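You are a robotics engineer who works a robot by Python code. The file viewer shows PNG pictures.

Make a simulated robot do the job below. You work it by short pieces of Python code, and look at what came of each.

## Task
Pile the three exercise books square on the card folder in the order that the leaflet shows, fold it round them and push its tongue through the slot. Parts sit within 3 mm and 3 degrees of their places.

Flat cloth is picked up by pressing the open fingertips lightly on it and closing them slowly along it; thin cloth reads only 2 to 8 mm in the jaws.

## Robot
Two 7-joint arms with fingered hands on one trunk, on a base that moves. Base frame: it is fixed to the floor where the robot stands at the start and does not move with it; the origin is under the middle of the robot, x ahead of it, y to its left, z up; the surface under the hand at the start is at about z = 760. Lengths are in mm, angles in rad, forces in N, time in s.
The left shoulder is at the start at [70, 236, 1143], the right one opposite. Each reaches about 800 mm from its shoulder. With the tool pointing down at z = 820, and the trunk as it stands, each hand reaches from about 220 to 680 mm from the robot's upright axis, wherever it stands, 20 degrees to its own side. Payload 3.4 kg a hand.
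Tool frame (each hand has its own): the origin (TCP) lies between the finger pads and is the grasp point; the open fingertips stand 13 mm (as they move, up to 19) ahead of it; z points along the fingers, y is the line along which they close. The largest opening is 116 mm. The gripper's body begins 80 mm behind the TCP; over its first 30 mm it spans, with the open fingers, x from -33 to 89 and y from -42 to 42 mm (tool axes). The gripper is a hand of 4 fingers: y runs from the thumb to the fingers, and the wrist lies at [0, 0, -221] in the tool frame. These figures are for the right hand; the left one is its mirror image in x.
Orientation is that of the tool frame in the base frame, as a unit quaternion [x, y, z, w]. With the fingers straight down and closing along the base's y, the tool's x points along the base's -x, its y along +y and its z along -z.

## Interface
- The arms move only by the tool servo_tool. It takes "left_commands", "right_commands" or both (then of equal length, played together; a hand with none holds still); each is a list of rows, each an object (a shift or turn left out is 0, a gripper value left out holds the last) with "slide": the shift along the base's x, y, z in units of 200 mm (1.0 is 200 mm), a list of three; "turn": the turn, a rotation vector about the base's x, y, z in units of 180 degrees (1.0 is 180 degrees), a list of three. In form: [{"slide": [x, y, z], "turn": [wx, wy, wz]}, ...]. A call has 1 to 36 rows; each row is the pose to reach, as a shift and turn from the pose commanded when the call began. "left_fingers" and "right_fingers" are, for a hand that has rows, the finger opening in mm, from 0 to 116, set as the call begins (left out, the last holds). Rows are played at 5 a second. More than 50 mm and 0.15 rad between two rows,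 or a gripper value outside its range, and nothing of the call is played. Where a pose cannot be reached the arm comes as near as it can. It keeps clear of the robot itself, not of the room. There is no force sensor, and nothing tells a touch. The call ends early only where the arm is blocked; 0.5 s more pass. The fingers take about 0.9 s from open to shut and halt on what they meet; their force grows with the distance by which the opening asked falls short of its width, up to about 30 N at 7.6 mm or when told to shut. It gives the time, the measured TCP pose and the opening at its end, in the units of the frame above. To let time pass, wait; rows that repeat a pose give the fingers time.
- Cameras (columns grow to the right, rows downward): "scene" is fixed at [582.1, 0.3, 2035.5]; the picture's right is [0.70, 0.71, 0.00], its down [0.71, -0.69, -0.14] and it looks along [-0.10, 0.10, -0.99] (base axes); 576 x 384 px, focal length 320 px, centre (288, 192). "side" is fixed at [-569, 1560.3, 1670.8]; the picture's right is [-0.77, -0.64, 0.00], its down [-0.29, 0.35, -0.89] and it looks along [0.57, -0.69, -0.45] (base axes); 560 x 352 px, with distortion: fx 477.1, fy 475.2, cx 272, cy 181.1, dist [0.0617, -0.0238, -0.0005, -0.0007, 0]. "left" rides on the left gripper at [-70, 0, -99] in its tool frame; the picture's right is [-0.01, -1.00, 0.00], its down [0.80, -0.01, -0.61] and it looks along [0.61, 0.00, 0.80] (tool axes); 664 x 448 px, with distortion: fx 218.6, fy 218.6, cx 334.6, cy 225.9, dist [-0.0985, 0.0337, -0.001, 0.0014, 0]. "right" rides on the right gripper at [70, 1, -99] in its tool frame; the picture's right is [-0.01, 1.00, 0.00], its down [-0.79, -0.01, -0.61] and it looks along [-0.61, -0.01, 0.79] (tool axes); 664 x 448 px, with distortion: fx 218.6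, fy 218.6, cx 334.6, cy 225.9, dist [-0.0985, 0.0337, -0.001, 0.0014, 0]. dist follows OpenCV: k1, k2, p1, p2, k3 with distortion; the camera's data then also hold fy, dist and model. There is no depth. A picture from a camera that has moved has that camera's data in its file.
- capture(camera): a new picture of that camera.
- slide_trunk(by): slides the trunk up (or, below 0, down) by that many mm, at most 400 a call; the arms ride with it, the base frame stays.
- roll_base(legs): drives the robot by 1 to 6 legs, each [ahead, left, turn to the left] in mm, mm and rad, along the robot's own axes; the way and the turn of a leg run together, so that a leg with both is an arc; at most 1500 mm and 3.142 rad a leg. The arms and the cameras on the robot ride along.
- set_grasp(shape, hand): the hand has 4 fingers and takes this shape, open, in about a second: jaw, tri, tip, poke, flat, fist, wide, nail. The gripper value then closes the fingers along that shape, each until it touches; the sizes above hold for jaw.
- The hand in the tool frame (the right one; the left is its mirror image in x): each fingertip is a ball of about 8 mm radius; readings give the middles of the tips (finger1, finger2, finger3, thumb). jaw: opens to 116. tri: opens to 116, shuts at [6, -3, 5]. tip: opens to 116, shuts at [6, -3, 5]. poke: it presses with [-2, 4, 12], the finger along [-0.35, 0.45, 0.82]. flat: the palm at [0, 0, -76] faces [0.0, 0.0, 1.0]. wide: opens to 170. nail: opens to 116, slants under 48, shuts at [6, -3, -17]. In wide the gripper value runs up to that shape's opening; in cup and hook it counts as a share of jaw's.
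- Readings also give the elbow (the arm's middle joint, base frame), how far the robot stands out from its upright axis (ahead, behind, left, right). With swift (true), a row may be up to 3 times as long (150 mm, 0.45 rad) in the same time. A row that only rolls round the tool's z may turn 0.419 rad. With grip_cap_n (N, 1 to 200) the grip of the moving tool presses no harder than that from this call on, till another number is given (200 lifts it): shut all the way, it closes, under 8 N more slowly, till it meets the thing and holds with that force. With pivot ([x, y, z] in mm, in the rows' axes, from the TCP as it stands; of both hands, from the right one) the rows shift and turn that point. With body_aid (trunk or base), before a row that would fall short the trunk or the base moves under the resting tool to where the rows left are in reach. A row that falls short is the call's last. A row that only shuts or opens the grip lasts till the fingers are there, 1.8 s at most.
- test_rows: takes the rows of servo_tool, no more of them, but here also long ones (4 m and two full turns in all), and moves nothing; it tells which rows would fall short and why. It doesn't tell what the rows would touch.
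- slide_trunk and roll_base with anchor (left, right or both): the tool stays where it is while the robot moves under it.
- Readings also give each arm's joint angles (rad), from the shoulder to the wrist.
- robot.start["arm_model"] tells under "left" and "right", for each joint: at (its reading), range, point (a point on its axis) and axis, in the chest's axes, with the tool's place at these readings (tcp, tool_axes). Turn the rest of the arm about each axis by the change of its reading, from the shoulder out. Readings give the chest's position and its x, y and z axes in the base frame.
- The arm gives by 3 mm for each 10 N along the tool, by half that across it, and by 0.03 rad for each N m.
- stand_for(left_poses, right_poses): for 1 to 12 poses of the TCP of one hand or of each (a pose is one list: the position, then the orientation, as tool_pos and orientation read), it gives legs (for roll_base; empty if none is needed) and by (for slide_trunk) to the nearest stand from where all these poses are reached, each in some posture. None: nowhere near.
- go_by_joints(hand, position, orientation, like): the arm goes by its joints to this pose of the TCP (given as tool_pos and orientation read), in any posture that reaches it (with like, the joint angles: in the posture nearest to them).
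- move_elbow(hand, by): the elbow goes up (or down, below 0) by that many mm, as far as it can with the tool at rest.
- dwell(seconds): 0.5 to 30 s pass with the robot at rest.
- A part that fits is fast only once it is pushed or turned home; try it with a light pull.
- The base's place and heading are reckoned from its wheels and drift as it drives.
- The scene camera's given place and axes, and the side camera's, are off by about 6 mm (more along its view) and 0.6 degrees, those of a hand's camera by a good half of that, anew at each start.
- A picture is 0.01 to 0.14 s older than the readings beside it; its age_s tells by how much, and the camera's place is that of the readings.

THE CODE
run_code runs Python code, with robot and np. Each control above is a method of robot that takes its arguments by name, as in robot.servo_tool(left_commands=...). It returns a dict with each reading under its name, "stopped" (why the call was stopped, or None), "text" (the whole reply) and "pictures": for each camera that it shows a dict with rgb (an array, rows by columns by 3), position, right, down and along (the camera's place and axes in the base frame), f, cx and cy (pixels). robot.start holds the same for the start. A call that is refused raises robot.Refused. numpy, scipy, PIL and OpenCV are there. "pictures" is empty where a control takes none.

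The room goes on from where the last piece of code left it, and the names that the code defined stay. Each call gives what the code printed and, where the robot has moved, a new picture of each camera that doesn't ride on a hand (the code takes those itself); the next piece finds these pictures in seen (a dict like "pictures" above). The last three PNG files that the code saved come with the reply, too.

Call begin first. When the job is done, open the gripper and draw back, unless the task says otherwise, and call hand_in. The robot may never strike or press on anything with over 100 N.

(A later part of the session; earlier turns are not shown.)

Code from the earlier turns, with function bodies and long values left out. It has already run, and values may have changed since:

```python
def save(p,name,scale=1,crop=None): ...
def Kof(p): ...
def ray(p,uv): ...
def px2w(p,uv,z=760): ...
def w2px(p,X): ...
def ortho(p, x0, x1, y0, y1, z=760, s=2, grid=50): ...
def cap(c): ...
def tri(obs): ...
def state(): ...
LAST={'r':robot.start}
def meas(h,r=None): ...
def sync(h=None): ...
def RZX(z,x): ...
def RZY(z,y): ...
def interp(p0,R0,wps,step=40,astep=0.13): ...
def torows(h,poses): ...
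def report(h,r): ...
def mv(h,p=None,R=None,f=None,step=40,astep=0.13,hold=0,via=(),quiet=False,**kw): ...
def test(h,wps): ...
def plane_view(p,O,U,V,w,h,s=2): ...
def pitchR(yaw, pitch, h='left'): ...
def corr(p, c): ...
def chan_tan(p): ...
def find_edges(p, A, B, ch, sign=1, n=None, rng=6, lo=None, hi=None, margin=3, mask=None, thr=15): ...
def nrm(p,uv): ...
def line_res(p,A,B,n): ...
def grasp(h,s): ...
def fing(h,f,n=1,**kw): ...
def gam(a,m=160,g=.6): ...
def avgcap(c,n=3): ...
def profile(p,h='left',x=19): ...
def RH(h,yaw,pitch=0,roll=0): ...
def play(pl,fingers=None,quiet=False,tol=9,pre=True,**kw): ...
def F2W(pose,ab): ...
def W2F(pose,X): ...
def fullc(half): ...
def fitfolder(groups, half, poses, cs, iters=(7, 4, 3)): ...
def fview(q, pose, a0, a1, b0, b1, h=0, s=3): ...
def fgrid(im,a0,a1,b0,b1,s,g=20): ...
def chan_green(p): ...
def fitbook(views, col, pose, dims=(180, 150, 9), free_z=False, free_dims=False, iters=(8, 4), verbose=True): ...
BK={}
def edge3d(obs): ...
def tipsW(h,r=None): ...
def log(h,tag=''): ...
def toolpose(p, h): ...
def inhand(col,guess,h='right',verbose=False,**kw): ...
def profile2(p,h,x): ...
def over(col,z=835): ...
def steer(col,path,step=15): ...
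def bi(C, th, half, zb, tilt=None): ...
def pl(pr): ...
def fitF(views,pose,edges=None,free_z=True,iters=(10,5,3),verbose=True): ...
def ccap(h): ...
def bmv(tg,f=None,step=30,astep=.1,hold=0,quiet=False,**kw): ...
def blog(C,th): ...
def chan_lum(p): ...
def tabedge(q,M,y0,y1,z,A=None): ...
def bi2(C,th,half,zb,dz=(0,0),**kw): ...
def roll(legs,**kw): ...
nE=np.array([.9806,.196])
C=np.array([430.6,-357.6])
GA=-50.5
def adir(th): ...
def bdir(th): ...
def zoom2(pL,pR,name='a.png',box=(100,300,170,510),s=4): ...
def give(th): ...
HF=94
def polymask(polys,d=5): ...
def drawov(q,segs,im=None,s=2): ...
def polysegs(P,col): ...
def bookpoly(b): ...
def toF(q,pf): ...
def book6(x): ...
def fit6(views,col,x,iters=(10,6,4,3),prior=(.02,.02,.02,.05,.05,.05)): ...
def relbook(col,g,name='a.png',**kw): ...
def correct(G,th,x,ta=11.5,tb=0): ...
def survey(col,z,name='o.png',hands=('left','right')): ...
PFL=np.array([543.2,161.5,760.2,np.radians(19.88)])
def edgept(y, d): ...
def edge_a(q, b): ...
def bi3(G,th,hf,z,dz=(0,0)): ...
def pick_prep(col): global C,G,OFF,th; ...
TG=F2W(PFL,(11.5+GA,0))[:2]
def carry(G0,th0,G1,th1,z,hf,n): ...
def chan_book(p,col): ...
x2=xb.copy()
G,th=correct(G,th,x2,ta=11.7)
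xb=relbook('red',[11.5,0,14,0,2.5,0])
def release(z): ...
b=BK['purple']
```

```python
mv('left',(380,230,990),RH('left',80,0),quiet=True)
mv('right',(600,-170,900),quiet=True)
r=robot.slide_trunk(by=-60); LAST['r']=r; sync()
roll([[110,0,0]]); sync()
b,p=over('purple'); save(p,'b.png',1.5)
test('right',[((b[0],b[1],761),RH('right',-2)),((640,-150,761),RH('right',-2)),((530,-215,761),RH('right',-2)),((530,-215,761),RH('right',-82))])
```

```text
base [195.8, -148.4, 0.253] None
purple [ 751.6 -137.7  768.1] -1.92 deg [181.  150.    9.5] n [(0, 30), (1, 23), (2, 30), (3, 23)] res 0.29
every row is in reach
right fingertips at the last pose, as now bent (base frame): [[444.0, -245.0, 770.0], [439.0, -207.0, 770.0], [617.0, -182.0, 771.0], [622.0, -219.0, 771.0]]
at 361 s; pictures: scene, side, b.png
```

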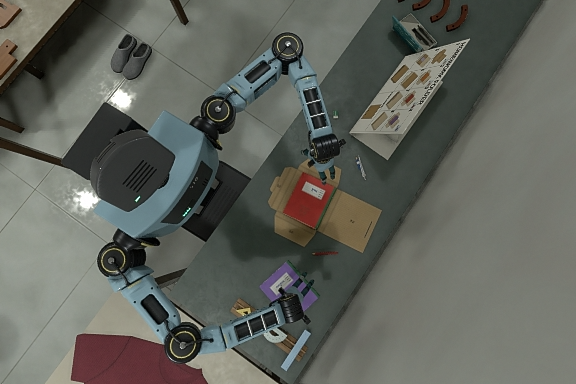

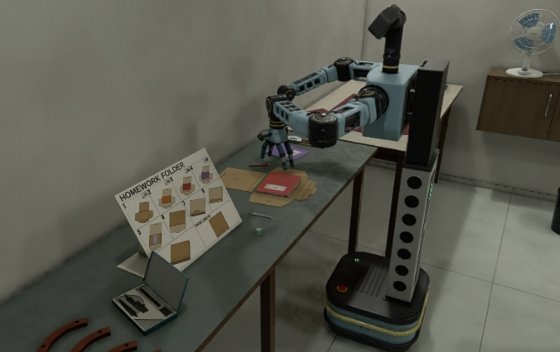

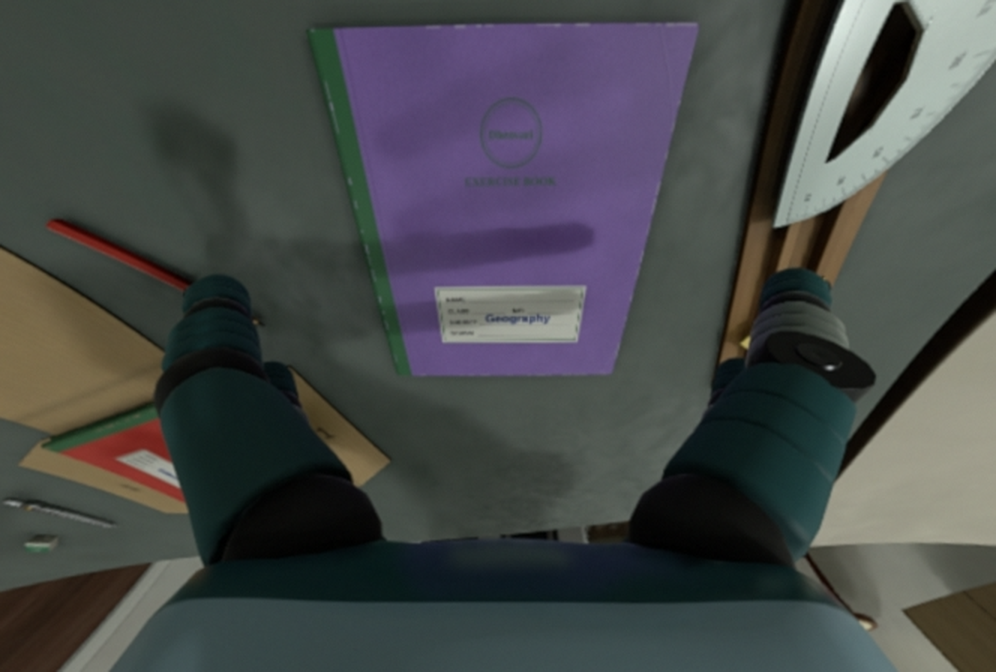

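```python
p=steer('purple',[(640,-145,-2),(560,-160,-2),(512,-208,-2),(512,-208,-83),(512,-208,-79)]); save(p,'a.png',1.5)
```

```text
cmd z 761.0 err [-0.3  0.8 -1.4] w 163.6 tipz [770.4 769.9 769.4 770.1] tips y [ 90.7  90.1 -90.8 -89.7] tz [-10.6 -10.1 -10.  -10.7]
right f 146 -> 147.6 [[18.6, 81.4, -5.2], [-19.1, 80.6, -5.4], [-19.2, -81.1, -4.8], [17.9, -81.1, -5.2]]
 cmd z 761.0 err [-0.3  2.1  2. ] w 147.6 tipz [768.4 768.6 767.6 768. ] tips y [ 81.4  80.6 -81.1 -81.1] tz [-5.2 -5.4 -4.8 -5.2]
 cmd z 761.0 err [1.5 0.5 1.6] w 145.8 tipz [767.9 767.9 767.4 767.8] tips y [ 81.4  80.6 -80.2 -81.1] tz [-5.2 -5.4 -4.9 -5.1]
 cmd z 761.0 err [1.2 2.  2.1] w 145.7 tipz [767.4 765.9 768.1 768.3] tips y [ 79.6  81.6 -81.4 -81.1] tz [-4.2 -2.9 -5.1 -5.1]
 cmd z 761.0 err [1.9 1.  2.6] w 146.5 tipz [767.8 769.2 768.7 768.8] tips y [ 79.6  80.4 -81.4 -81.8] tz [-4.2 -5.6 -5.1 -5.2]
 cmd z 761.0 err [0.9 0.8 3.4] w 147.9 tipz [768.8 769.9 768.5 769.7] tips y [ 79.   80.4 -78.8 -81.8] tz [-4.5 -5.6 -4.  -5.2]
 cmd z 761.0 err [1.  0.6 3. ] w 146.9 tipz [768.5 768.3 768.6 769.5] tips y [ 79.1  81.8 -79.1 -81.4] tz [-4.8 -4.7 -4.3 -5.1]
right f 162 -> 162.2 [[18.4, 89.8, -9.7], [-19.0, 90.5, -10.5], [-18.5, -89.1, -10.2], [19.0, -88.8, -9.9]]
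purple [ 513.1 -212.4  769.6] -76.77 deg [181.  150.    9.5] n [(0, 30), (1, 23), (2, 30), (3, 10)] res 0.33
at 377 s; pictures: scene, side, a.png
```

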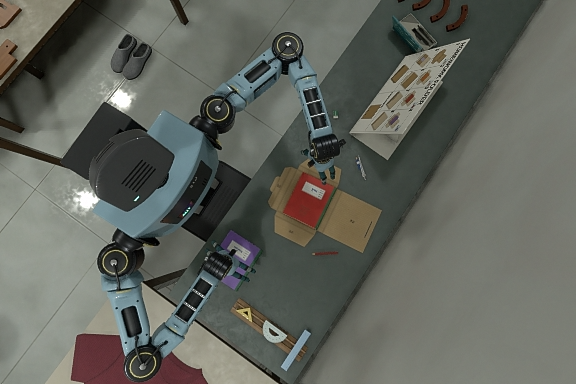

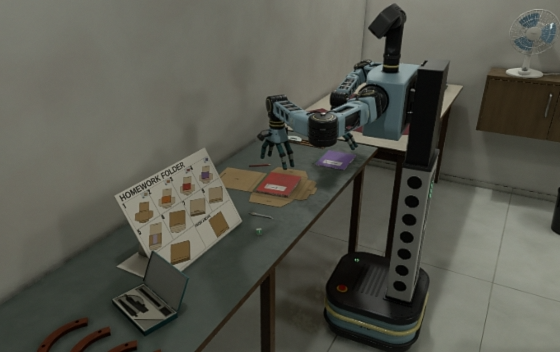

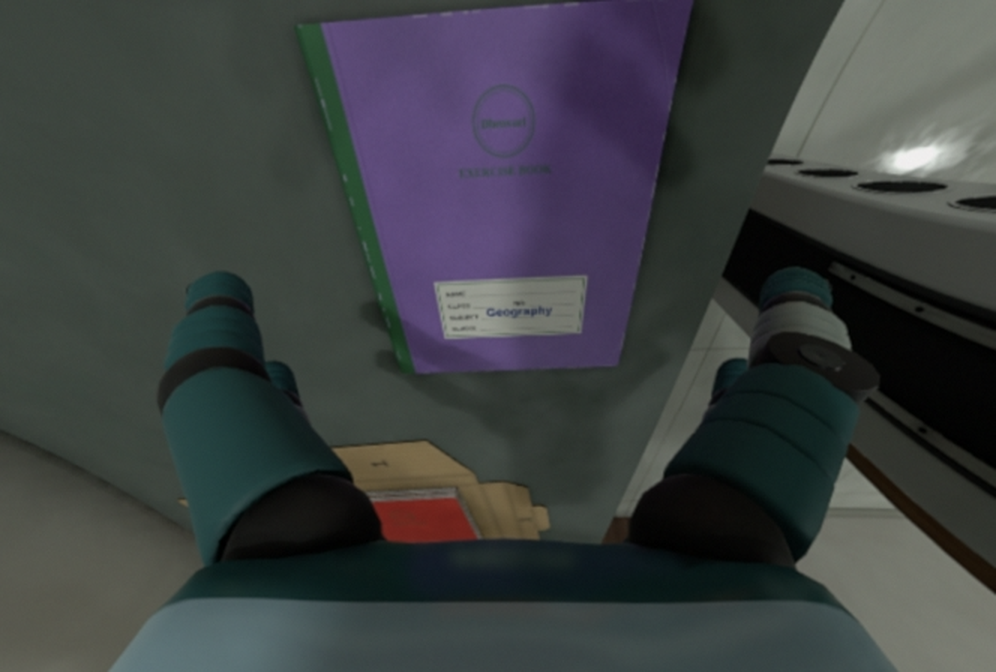

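```python
roll([[-110,0,0]]); sync()
b,p=over('purple')
E=edgept(-230,16)
p=steer('purple',[(490,-215,-80),(E[0],E[1],-79.5)]); save(p,'a.png',1.5)
print(edge_a(p,BK['purple']),(BK['purple'][:2]-[408.3,-340])@nE)
```

```text
base [95.0, -172.6, 0.259] None
purple [ 514.1 -212.2  768. ] -76.63 deg [181.  150.    9.5] n [(0, 30), (1, 23), (2, 30), (3, 23)] res 0.28
 cmd z 761.0 err [0.6 0.3 1.3] w 161.9 tipz [771.9 772.7 773.7 772.1] tips y [ 89.8  90.5 -90.5 -89.6] tz [ -9.7 -10.5 -11.3  -9.7]
right f 146 -> 147.1 [[18.3, 82.0, -4.9], [-18.8, 81.1, -5.1], [-19.4, -81.9, -5.5], [18.5, -80.8, -4.6]]
 cmd z 761.0 err [0.8 0.4 1.7] w 147.1 tipz [767.4 767.7 768.4 767.4] tips y [ 82.   81.1 -81.9 -80.8] tz [-4.9 -5.1 -5.5 -4.6]
 cmd z 761.0 err [0.9 0.7 3.2] w 146.1 tipz [768.5 768.7 769.9 769.4] tips y [ 82.   81.1 -80.6 -80.8] tz [-4.9 -5.1 -5.1 -4.6]
 cmd z 761.0 err [-0.8  0.9  2.6] w 145.0 tipz [768.  767.6 769.1 768.8] tips y [ 81.3  79.9 -80.6 -79.8] tz [-4.8 -4.3 -5.1 -4.9]
right f 162 -> 164.6 [[18.9, 89.5, -9.9], [-19.5, 90.4, -9.6], [-18.7, -91.0, -9.4], [19.4, -89.2, -10.7]]
purple [ 401.4 -228.6  768.5] -80.54 deg [181.  150.    9.5] n [(0, 30), (1, 23), (2, 30), (3, 23)] res 0.28
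[(16, -21.0)] 15.100924592545429
at 390 s; pictures: scene, side, a.png
```

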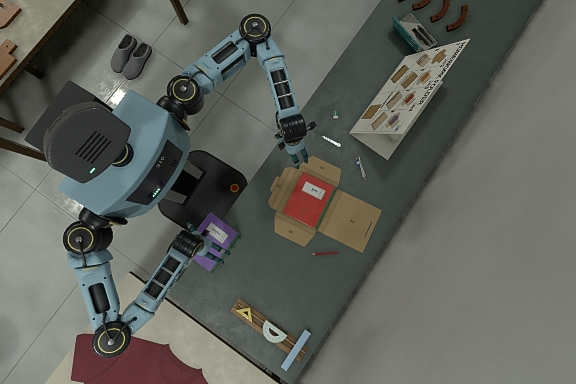

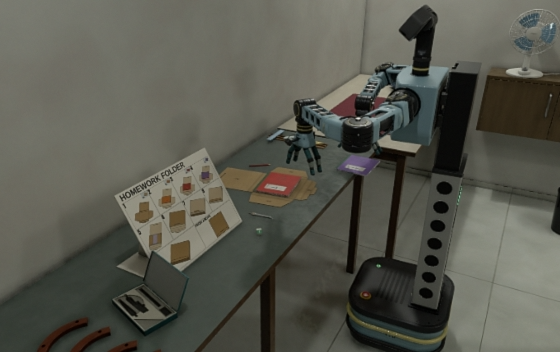

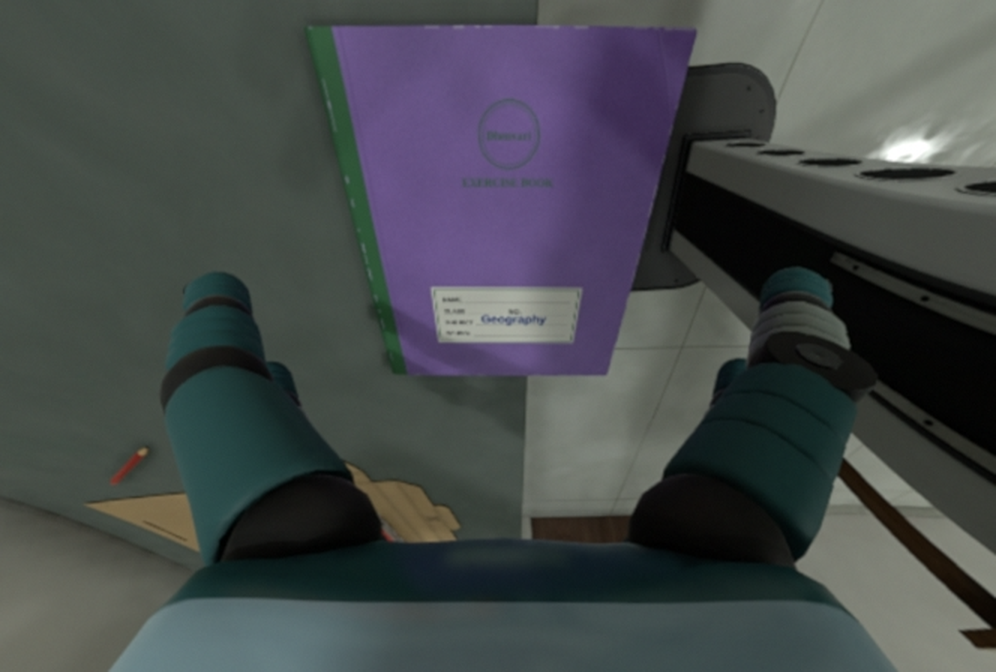

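```python
r=robot.slide_trunk(by=60); LAST['r']=r; sync()
pick_prep('purple')
bmv(bi3(G,th,108,761),hold=1,quiet=True,step=4); blog(C,th)
zoom2(avgcap('left'),avgcap('right'),box=(120,290,110,560),s=3)
```

```text
right jaw 114.7 [[19.7, 66.5, 5.3], [-19.4, 64.8, 4.6], [-18.6, -66.0, 5.0], [18.2, -65.7, 4.1]]
purple [ 402.5 -227.8  764. ] -80.52 deg [181.  150.    9.5] n [(0, 30), (1, 23), (2, 30), (3, 23)] res 0.28
purple [ 402.9 -229.5  766.6] -80.48 deg [181.  150.    9.5] n [(0, 30), (1, 23), (2, 30), (3, 23)] res 0.13
    left err(a,b,z) [ 0.8 -2.7 -0.5] outer tips [-64.9 107.2 799.5] [-32.8 106.7 800.5] x [-19.7, -18.9]
    right err(a,b,z) [ 0.8 -0.3  0.8] outer tips [ -63.6 -110.2  802.5] [ -33.8 -109.9  801.3] x [19.0, 19.3]
    left err(a,b,z) [ 0.5 -1.2  0.1] outer tips [-67.4 106.1 780.1] [-31.8 106.6 779.7] x [-18.3, -19.1]
    right err(a,b,z) [ 0.4 -1.7 -0.2] outer tips [ -68.4 -110.4  780.7] [ -31.  -110.   779.7] x [19.2, 19.3]
    left err(a,b,z) [-0.6 -0.2 -0.2] outer tips [-68.5 107.1 773.8] [-32.9 107.6 773.4] x [-18.3, -19.1]
    right err(a,b,z) [ 1.8 -1.1 -0.7] outer tips [ -67.  -109.8  774.2] [ -29.6 -109.4  773.2] x [19.2, 19.3]
{'left': array([-0.1,  0.7,  0.1]), 'right': array([-1.3,  1.2,  0.5])}
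    left err(a,b,z) [-1.  -0.2  0.7] outer tips [-68.9 107.7 761.8] [-33.3 108.2 761.4] x [-18.3, -19.1]
    right err(a,b,z) [ 1.2  0.4 -0.2] outer tips [ -68.7 -106.9  762.2] [ -31.3 -106.5  761.2] x [19.2, 19.3]
at 404 s; pictures: scene, side, a.png
```

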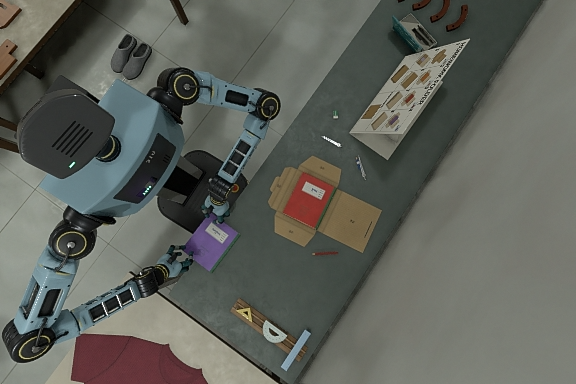

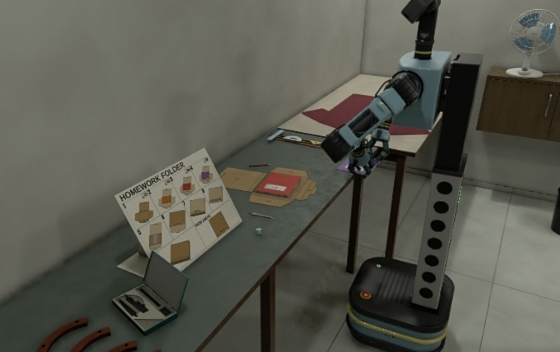

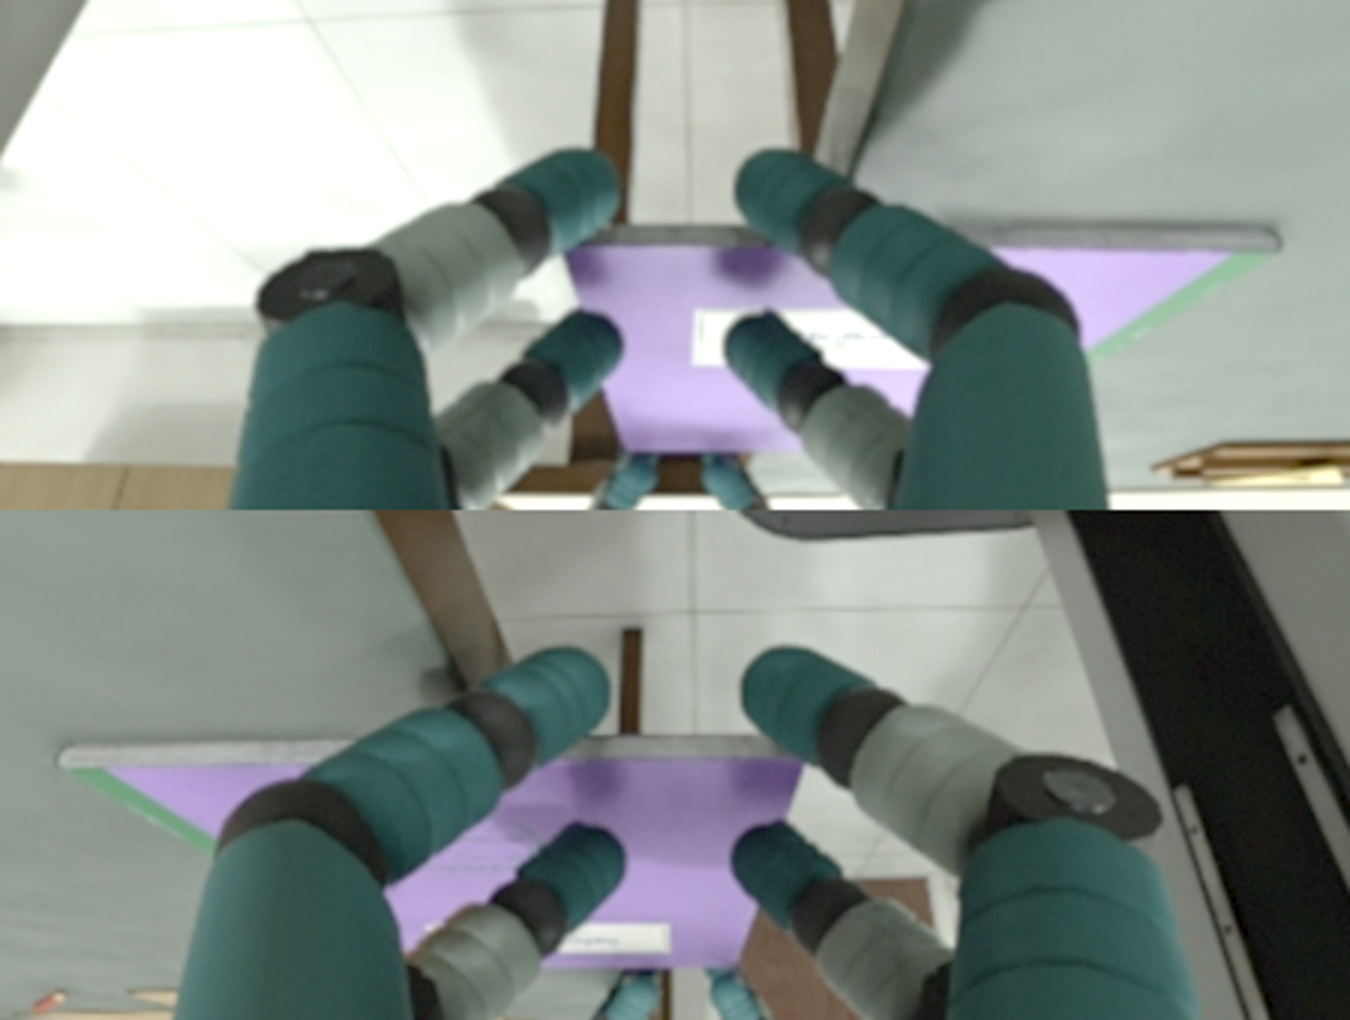

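```python
OFF['left']=OFF['left']+np.r_[1.7*adir(th),0]
for hf in (101,98,94.5):
    bmv(bi3(G,th,hf,760.2),hold=1,quiet=True,step=3,tol=14); print(hf); blog(C,th)
bmv(bi3(G,th,HF,780),hold=1,quiet=True,step=4,tol=14); blog(C,th)
zoom2(avgcap('left'),avgcap('right'),box=(120,290,110,560),s=3)
```

```text
101
    left err(a,b,z) [-1.7  0.5 -0.2] outer tips [-67.9 101.5 760.1] [-32.3 102.  759.7] x [-18.3, -19.1]
    right err(a,b,z) [ 1.8 -0.6 -1.1] outer tips [ -68.1 -100.8  760.5] [ -30.7 -100.4  759.5] x [19.2, 19.3]
98
    left err(a,b,z) [-1.4  0.   1.2] outer tips [-67.6  98.  761.5] [-32.3  98.9 763. ] x [-18.3, -18.6]
    right err(a,b,z) [ 0.5 -2.2  0.5] outer tips [-69.4 -99.5 762.1] [-32.  -99.1 761.1] x [19.2, 19.3]
94.5
    left err(a,b,z) [-2.1  2.6 -1.2] outer tips [-68.9  97.7 760. ] [-33.   98.1 760.6] x [-18.4, -18.6]
    right err(a,b,z) [ 0.9 -5.  -0.4] outer tips [-68.6 -98.2 760.3] [-33.  -98.5 760.4] x [19.1, 19.3]
    left err(a,b,z) [ 0.5  3.3 -1.3] outer tips [-66.3  97.5 779. ] [-29.4  96.7 779.5] x [-18.4, -17.5]
    right err(a,b,z) [-0.  -4.2 -1.1] outer tips [-62.4 -98.8 782.3] [-37.8 -97.7 781.4] x [19.4, 18.8]
at 409 s; pictures: scene, side, a.png
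```

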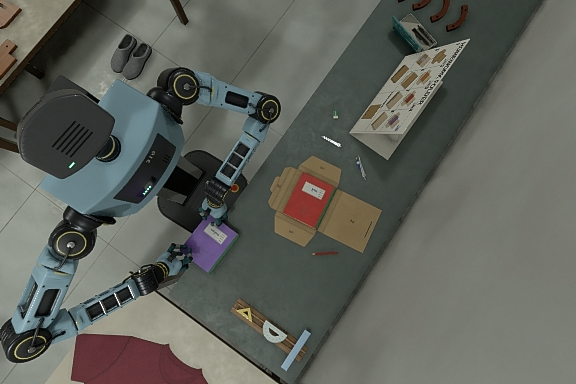

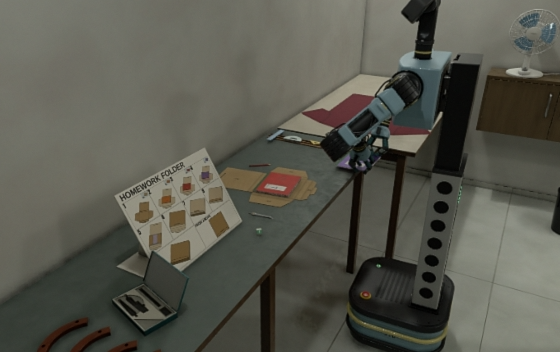

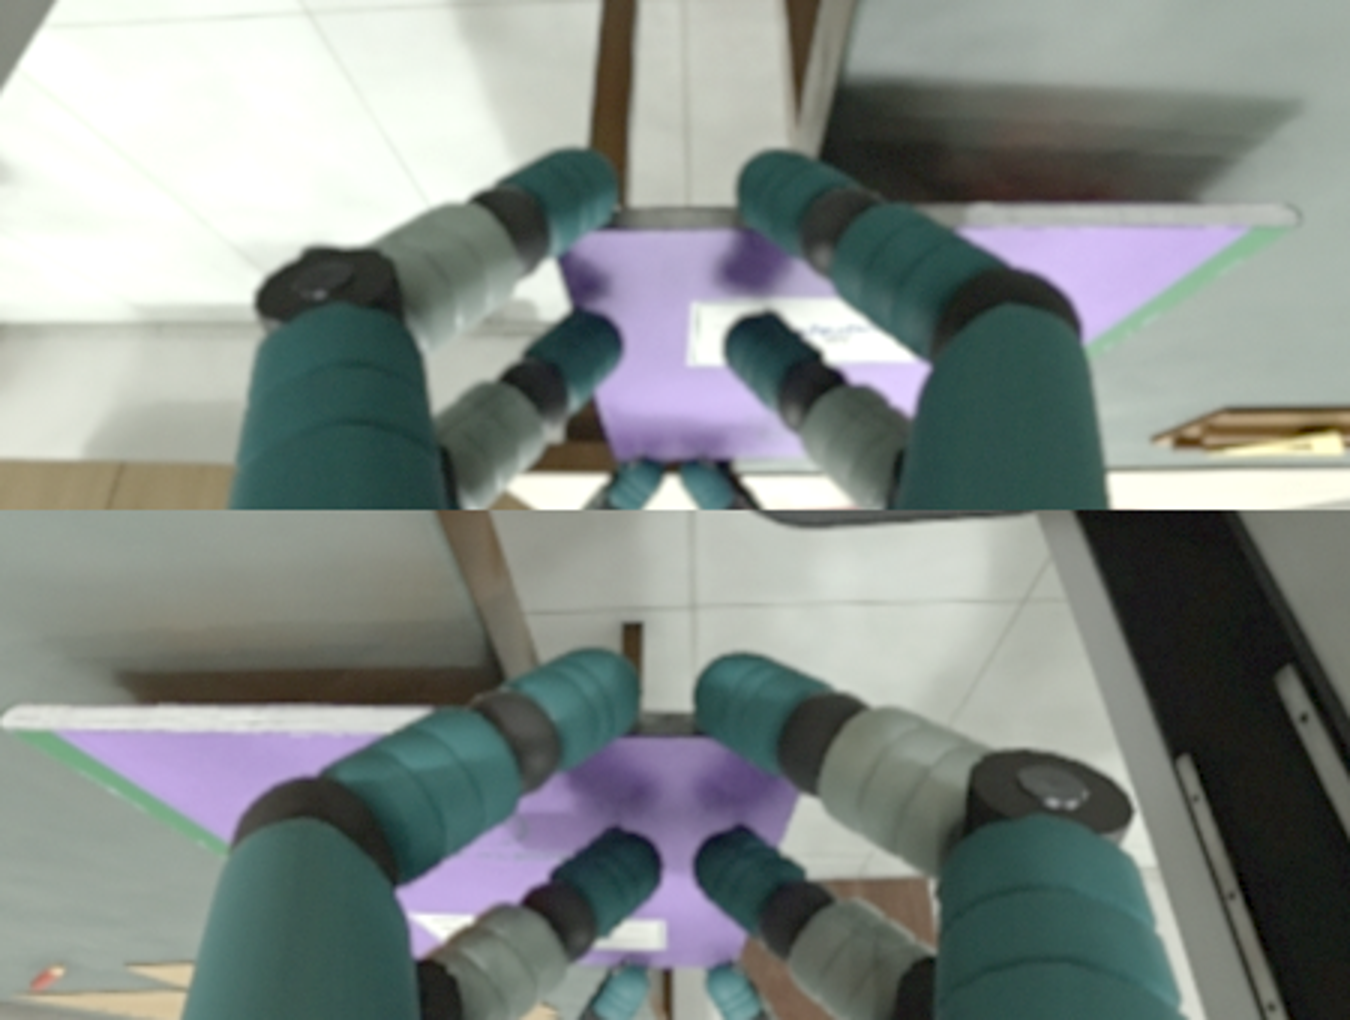

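```python
print(LAST['r']['right_gripper_width'],LAST['r']['right_fingertips'])
G1=G+np.array([80,25.])
carry(G,th,G1,th,786,HF,1); blog(G1-GA*adir(th),th)
print(LAST['r']['right_gripper_width'],LAST['r']['right_fingertips'])
zoom2(avgcap('left'),avgcap('right'),box=(120,290,110,560),s=3)
```

```text
18.0 [[19.4, 10.7, 1.6], [-19.3, 11.5, 3.0], [-18.3, -11.0, 2.4], [18.8, -13.9, 2.9]]
[ 432.9 -212. ] give 7.2 [-1.3  1.5 -0.3] [ 0.8 -5.8 -1.1]
    left err(a,b,z) [-1.3  1.5 -0.3] outer tips [-69.2  95.6 786.1] [-30.7  95.8 786.9] x [-18.4, -18.1]
    right err(a,b,z) [ 0.8 -5.8 -1.1] outer tips [-63.  -99.6 788.3] [-35.4 -98.7 786.6] x [18.8, 18.7]
18.6 [[18.8, 12.1, 1.9], [-19.3, 16.6, 4.2], [-19.5, -17.7, 4.1], [18.7, -15.5, 3.9]]
at 411 s; pictures: scene, side, a.png
```

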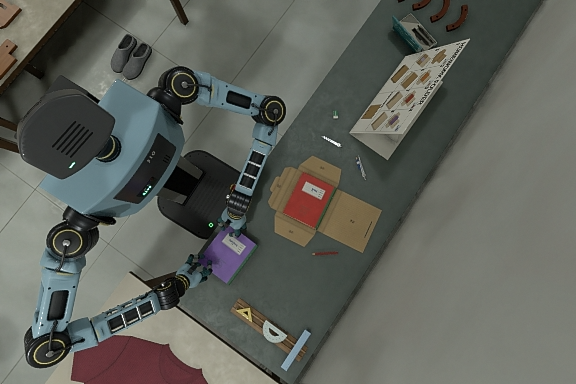

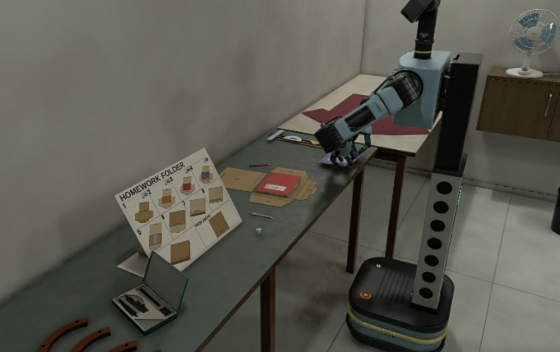

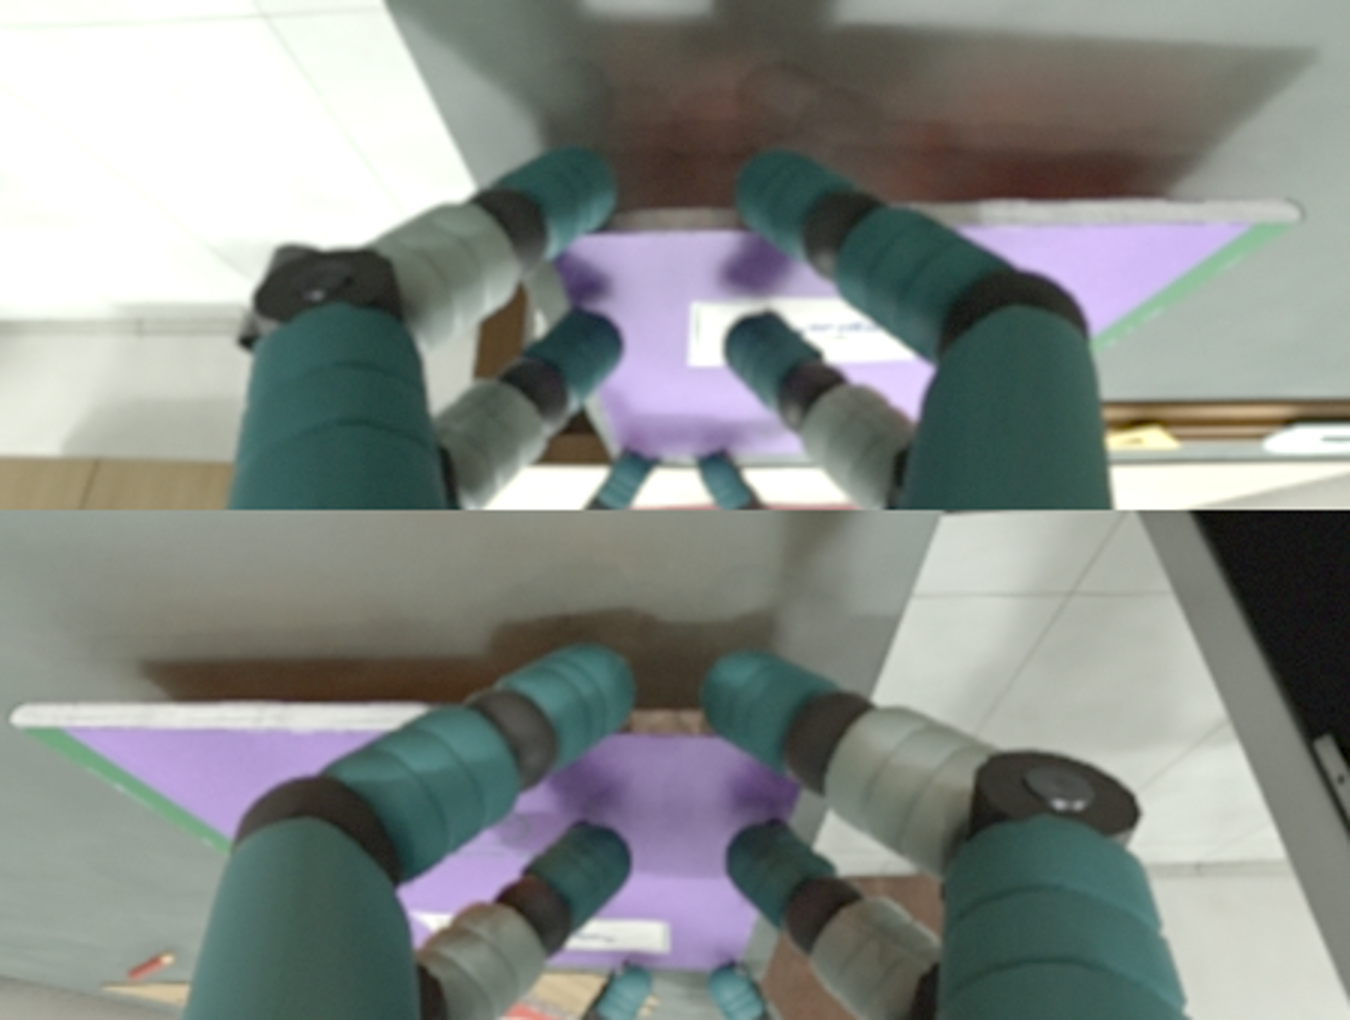

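```python
bmv(bi3(G1,th,HF,808),quiet=True,step=6,tol=14)
carry(G1,th,TG,19.9,808,HF,4)
G=TG.copy(); th=19.9
bmv(bi3(G,th,HF,792),quiet=True,step=6,hold=1,tol=14); blog(F2W(PFL,(11.5,0)),19.9)
xb=relbook('purple',[11.5,0,30,0,3,0])
```

```text
[ 451.3 -121.9] give 7.0 [0.6 2.2 0.3] [ 0.7 -4.8  0.8]
[469.7 -31.9] give 6.5 [ 0.8  2.7 -1. ] [ 2.1 -3.8 -2.1]
[488.1  58.2] give 7.0 [-1.9  3.9  1.3] [ 2.2 -3.1 -1.1]
[506.5 148.2] give 6.4 [-1.   4.9 -0.2] [ 2.3 -1.5 -1. ]
    left err(a,b,z) [-2.   4.4 -0. ] outer tips [-64.9 100.2 794.1] [-35.9 100.  793.2] x [-19.3, -19.5]
    right err(a,b,z) [ 2.7 -3.8 -1.3] outer tips [-63.9 -96.3 792.2] [-33.2 -96.4 792.4] x [18.6, 18.6]
folder [546.4 159.9 762.3] 19.81 deg n 44 res 0.15
folder [543.9 160.9 764.7] 19.88 deg n 38 res 0.14
purple a,b,z,yaw,pitch,roll [8.62, 1.79, 30.15, 0.91, 5.93, 0.7] [(0, 13), (1, 28), (2, 16), (3, 26), (0, 12), (1, 27), (2, 21), (3, 28)] res 0.26
at 422 s; pictures: scene, side, a.png
```

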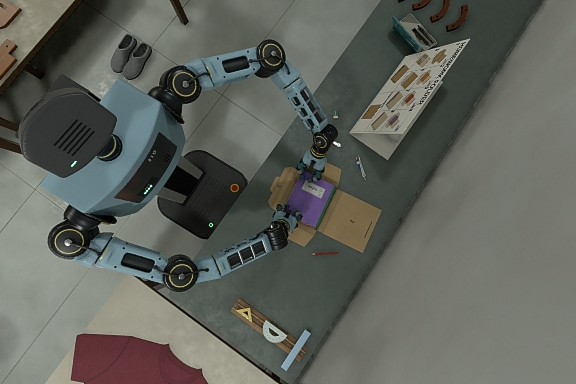

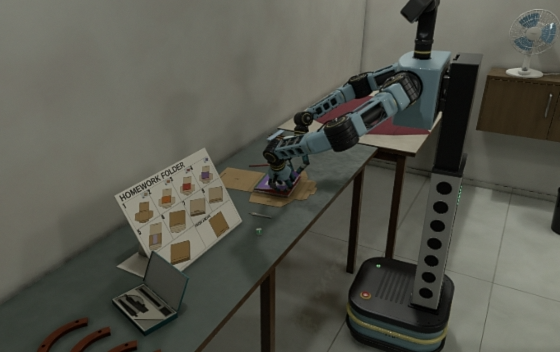

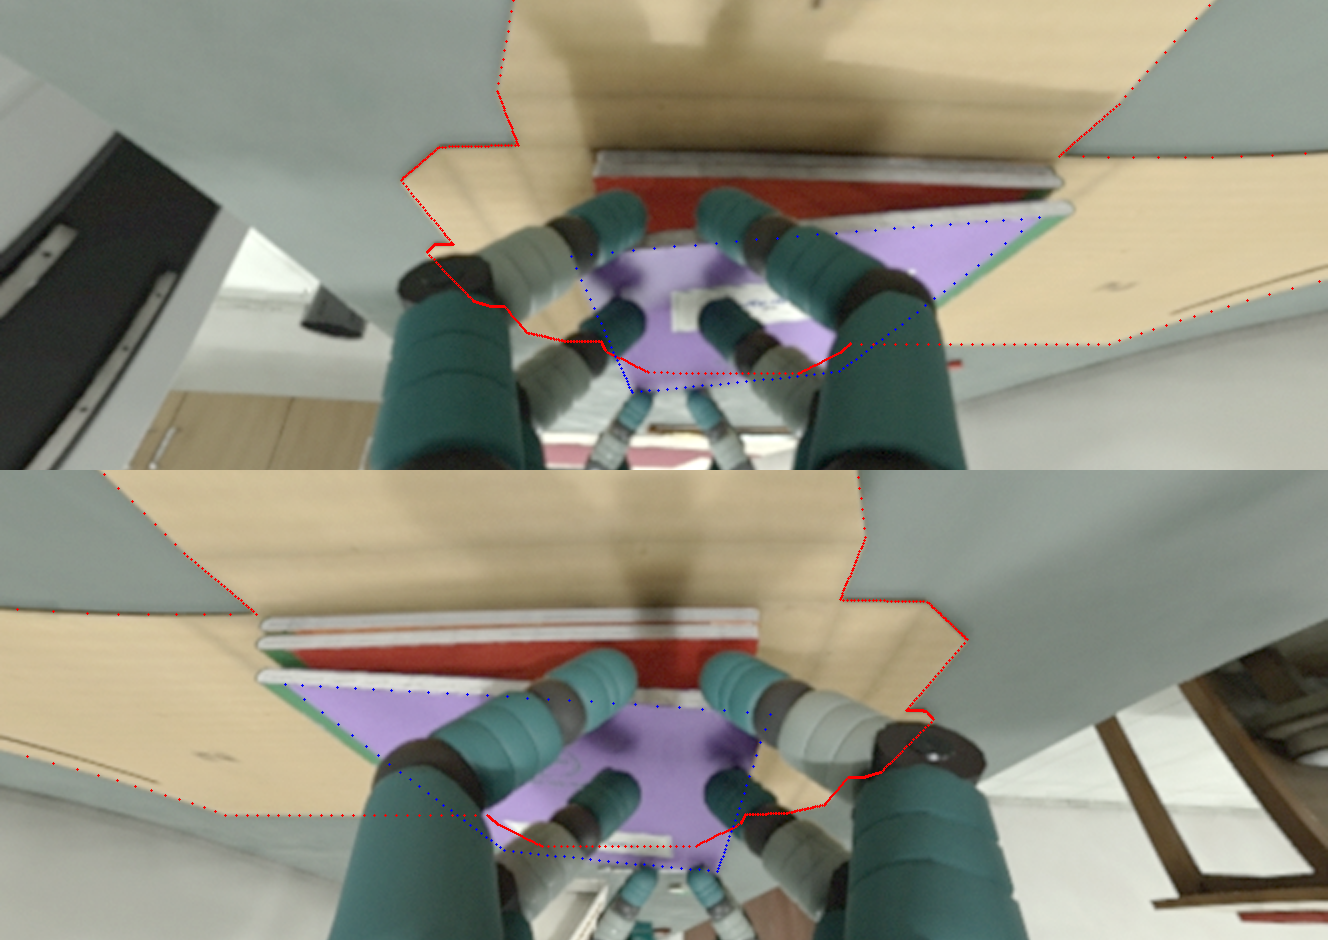

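```python
x2=xb.copy(); x2[3]+=.2
G,th=correct(G,th,x2,ta=12.1,tb=0.3)
bmv(bi3(G,th,HF,789,(-.5,.5)),quiet=True,step=3,hold=1,tol=14)
xb=relbook('purple',[12,0,27,0,6,0])
```

```text
folder [546.2 158.9 761.7] 19.80 deg n 43 res 0.14
folder [546.  160.5 763.1] 19.69 deg n 39 res 0.11
purple a,b,z,yaw,pitch,roll [11.98, 0.66, 27.19, -0.11, 5.17, 0.53] [(0, 13), (1, 28), (2, 16), (3, 26), (0, 11), (1, 26), (2, 19), (3, 29)] res 0.24
at 423 s; pictures: scene, side, a.png
```

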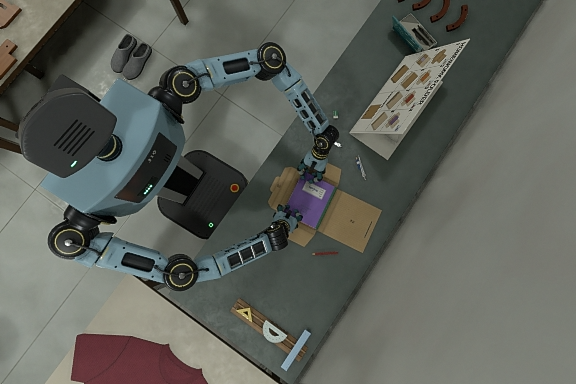

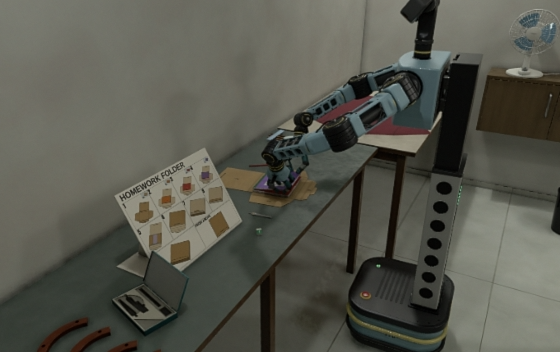

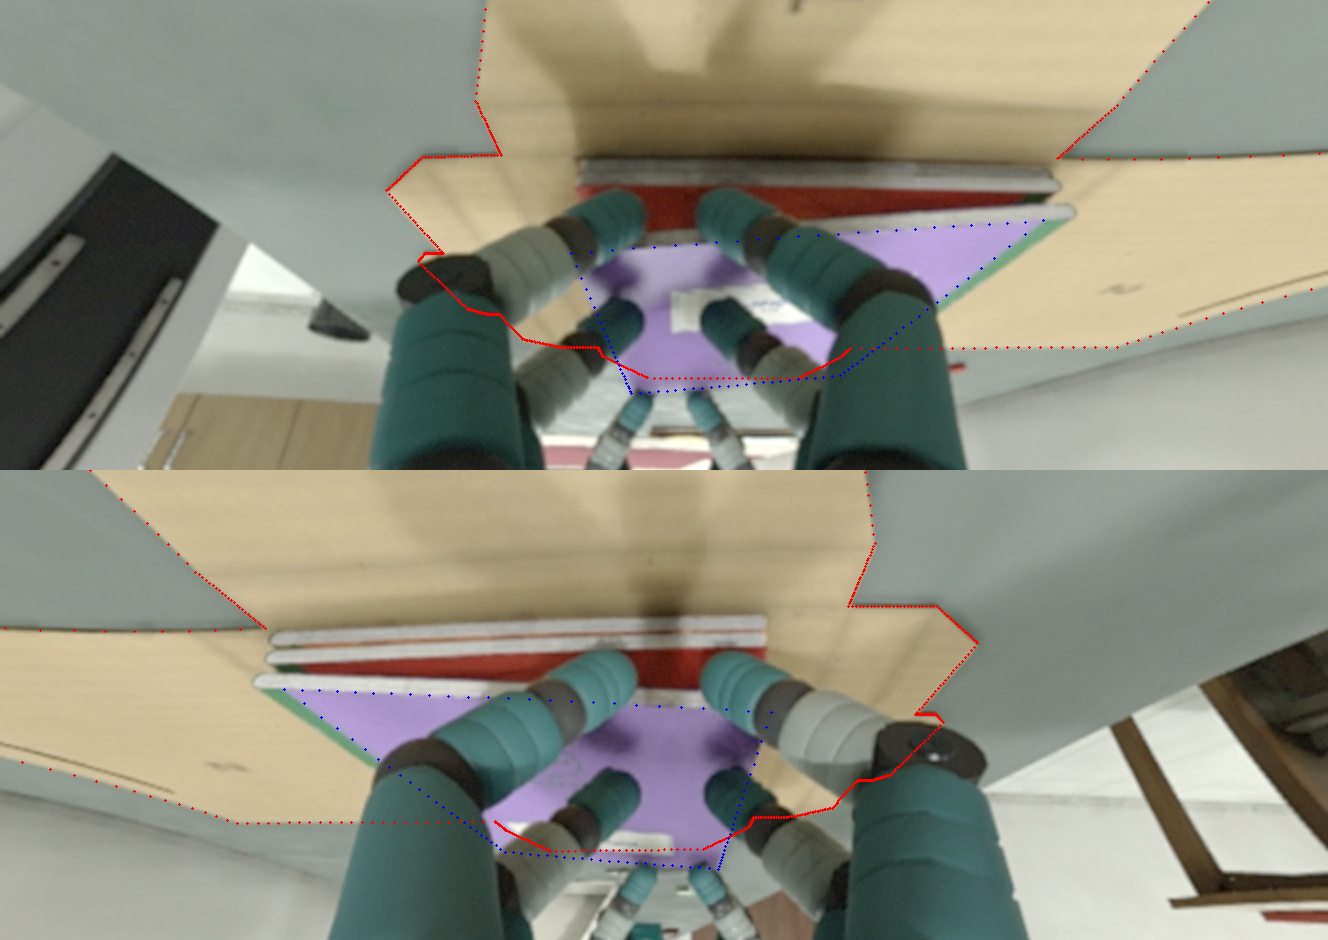

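```python
G=G-.5*adir(th)-.3*bdir(th)
bmv(bi3(G,th,HF,779,(-.5,.5)),quiet=True,step=2,hold=1,tol=14); blog(F2W(PFL,(11.5,0)),19.9)
xb=relbook('purple',[11.5,0,20,0,3,0],name='b.png')
assert abs(xb[0]-11.5)<1.6 and abs(xb[1])<2
release(778.5)
survey('purple',16)
```

```text
left err(a,b,z) [-1.6  4.1  0.5] outer tips [-59.6  99.4 781.2] [-30.6  98.5 780.2] x [-19.3, -19.5]
    right err(a,b,z) [ 2.8 -3.4  0.7] outer tips [-62.6 -96.4 781.7] [-30.7 -97.  781.8] x [18.6, 18.6]
folder [545.6 159.6 762.3] 19.75 deg n 42 res 0.09
folder [544.7 160.9 764. ] 19.78 deg n 38 res 0.12
purple a,b,z,yaw,pitch,roll [11.48, 0.03, 20.73, -0.38, 2.58, 0.25] [(0, 14), (1, 27), (2, 15), (3, 27), (0, 11), (1, 25), (2, 19), (3, 27)] res 0.27
left t=431.6 pos [502.3 266.2 889. ] err [-2.6 -1.   0.2] aerr(deg) [-0.2  0.3 -0.1] w 116.2 J [1.22, 1.06, -1.44, 1.48, -1.53, 1.28, 0.46] stop: None
right t=431.6 pos [583.8  55.6 889.2] err [ 2.3 -0.2  0.4] aerr(deg) [0.  0.2 0.2] w 116.0 J [1.4, -0.14, -1.72, 0.76, -1.45, 1.21, 0.78] stop: None
folder [544.7 159.5 760.4] 19.83 deg n 172 res 0.14
purple a,b,z,yaw,pitch,roll [11.41, -1.04, 16.0, -0.49, 0.0, -0.0] [(0, 50), (1, 50), (2, 50), (3, 50)] res 0.31
folder [544.2 161.1 764.4] 19.78 deg n 167 res 0.10
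purple a,b,z,yaw,pitch,roll [11.71, -1.7, 16.0, -0.53, 0.0, 0.0] [(0, 50), (1, 50), (2, 50), (3, 50)] res 0.37
at 432 s; pictures: scene, side, b.png, o.png
```

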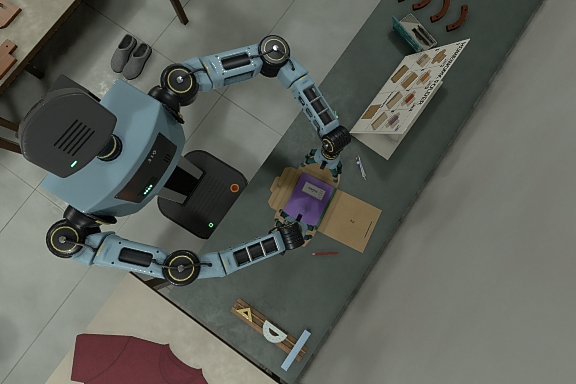

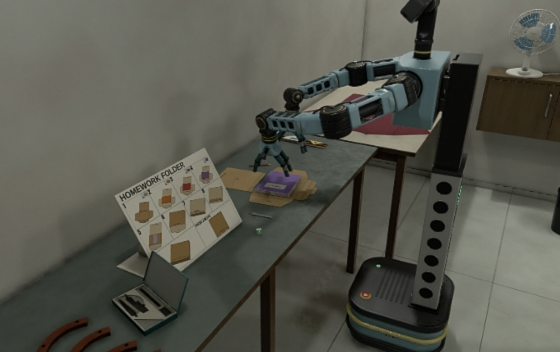

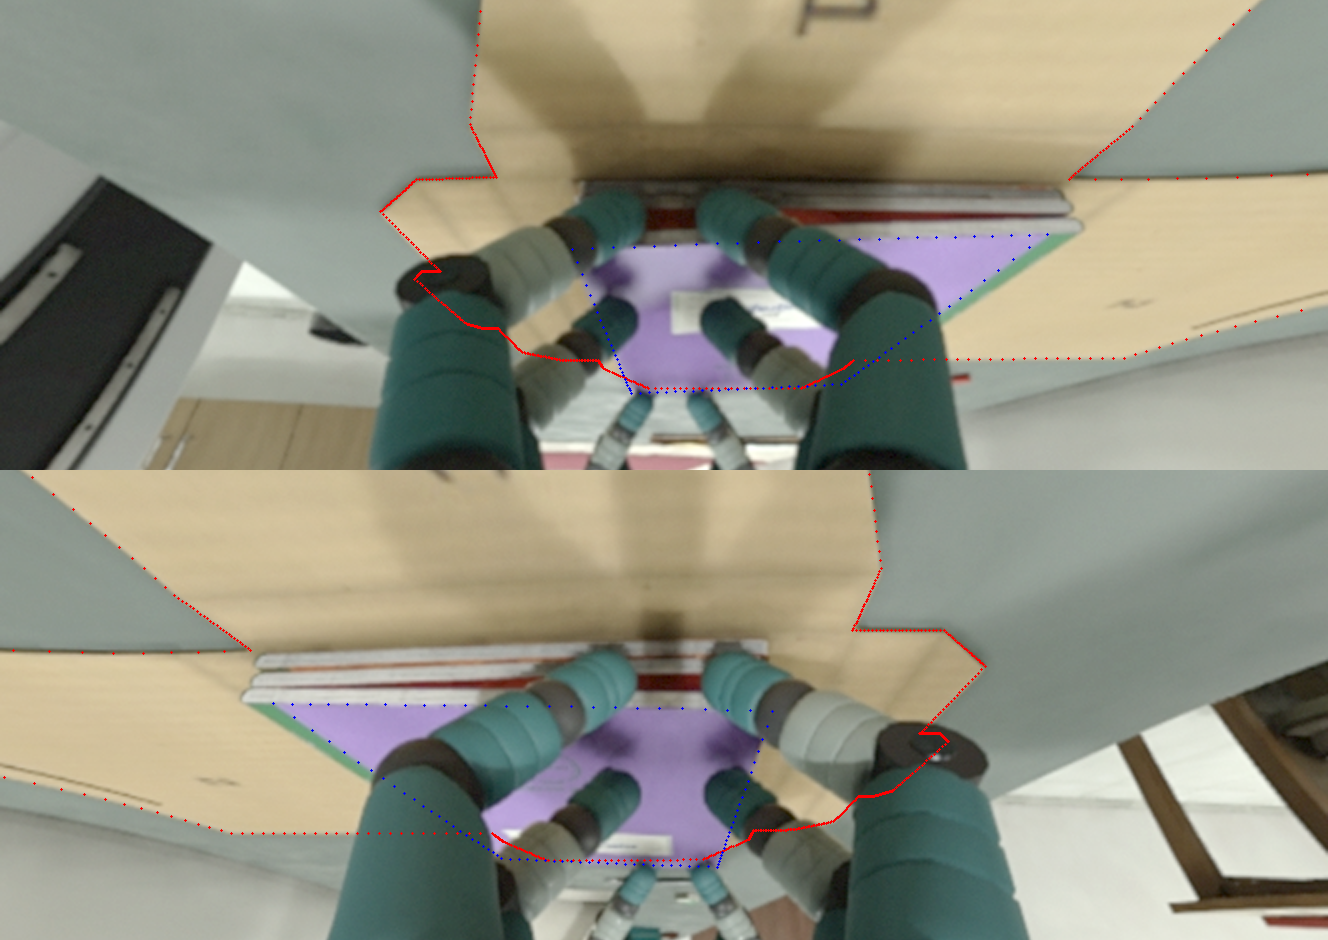

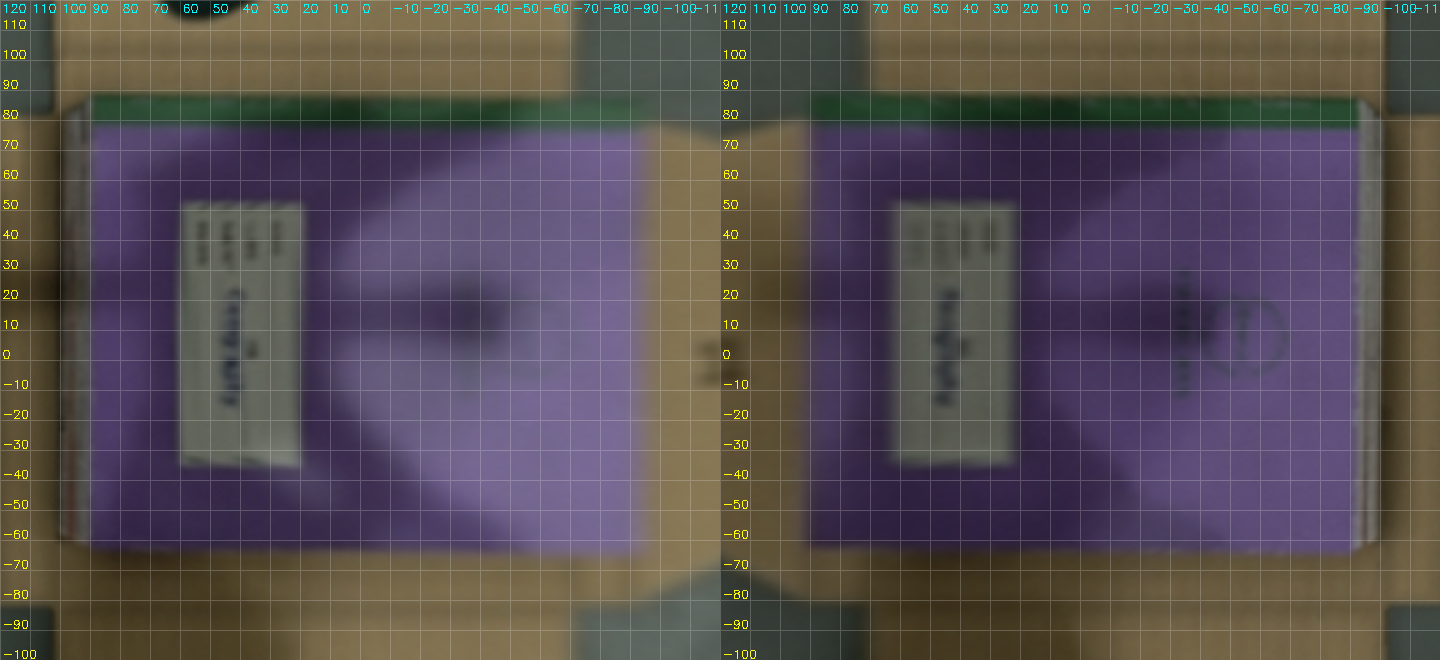

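```python
mv('left',(430,130,1000),RH('left',60,0),quiet=True,via=[((490,250,960),None)])
mv('right',(520,-280,1000),RH('right',10,0),quiet=True,via=[((560,-20,930),None)])
r=robot.slide_trunk(by=-60); LAST['r']=r; sync()
x0=np.array(LAST['r']['robot x, y, heading']); d=np.array([160,20])-x0[:2]
roll([[float(d@adir(np.degrees(x0[2]))),float(d@bdir(np.degrees(x0[2]))),0]]); sync()
roll([[0,0,float(0.347-LAST['r']['robot x, y, heading'][2])]]); sync()
print(LAST['r']['text'])
```

```text
base [158.9, 18.7, 0.26] None
base [159.4, 18.3, 0.347] None
time: 442.5
left_tool_pos: [467.1, 348.4, 940.5]
left_orientation: [-0.537, 0.844, -0.004, 0.001]
left_gripper_width: 116.2
left_shape: jaw
left_fingertips: [[-19.2, 65.9, 4.5], [18.8, 65.5, 4.5], [18.3, -66.4, 4.3], [-19.0, -66.3, 5.0]]
left_joint angles: [1.44, 1.054, -1.421, 2.122, -1.606, 1.628, 0.278]
left_elbow: [216.2, 531.2, 1143.3]
right_tool_pos: [590.4, -51.4, 938.3]
right_orientation: [0.991, 0.131, 0.0, 0.0]
right_gripper_width: 116.0
right_shape: jaw
right_fingertips: [[18.5, 66.4, 4.5], [-18.7, 65.8, 4.9], [-19.4, -65.2, 5.0], [18.3, -65.5, 5.7]]
right_joint angles: [1.751, 1.105, -1.763, 2.208, -1.527, 1.496, -0.391]
right_elbow: [521.1, -347.7, 1180.6]
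trunk travel left (down, up): [-667.0, 273.0]
robot x, y, heading: [159.4, 18.3, 0.347]
stands out: [480.0, 263.0, 524.0, 534.0]
chest position: [159.3, 18.5, 1161.4]
chest axes: [[0.9403, 0.3403, -0.0024], [-0.3403, 0.9403, 0.0007], [0.0024, 0.0002, 1.0]]
at 442 s; pictures: scene, side
```

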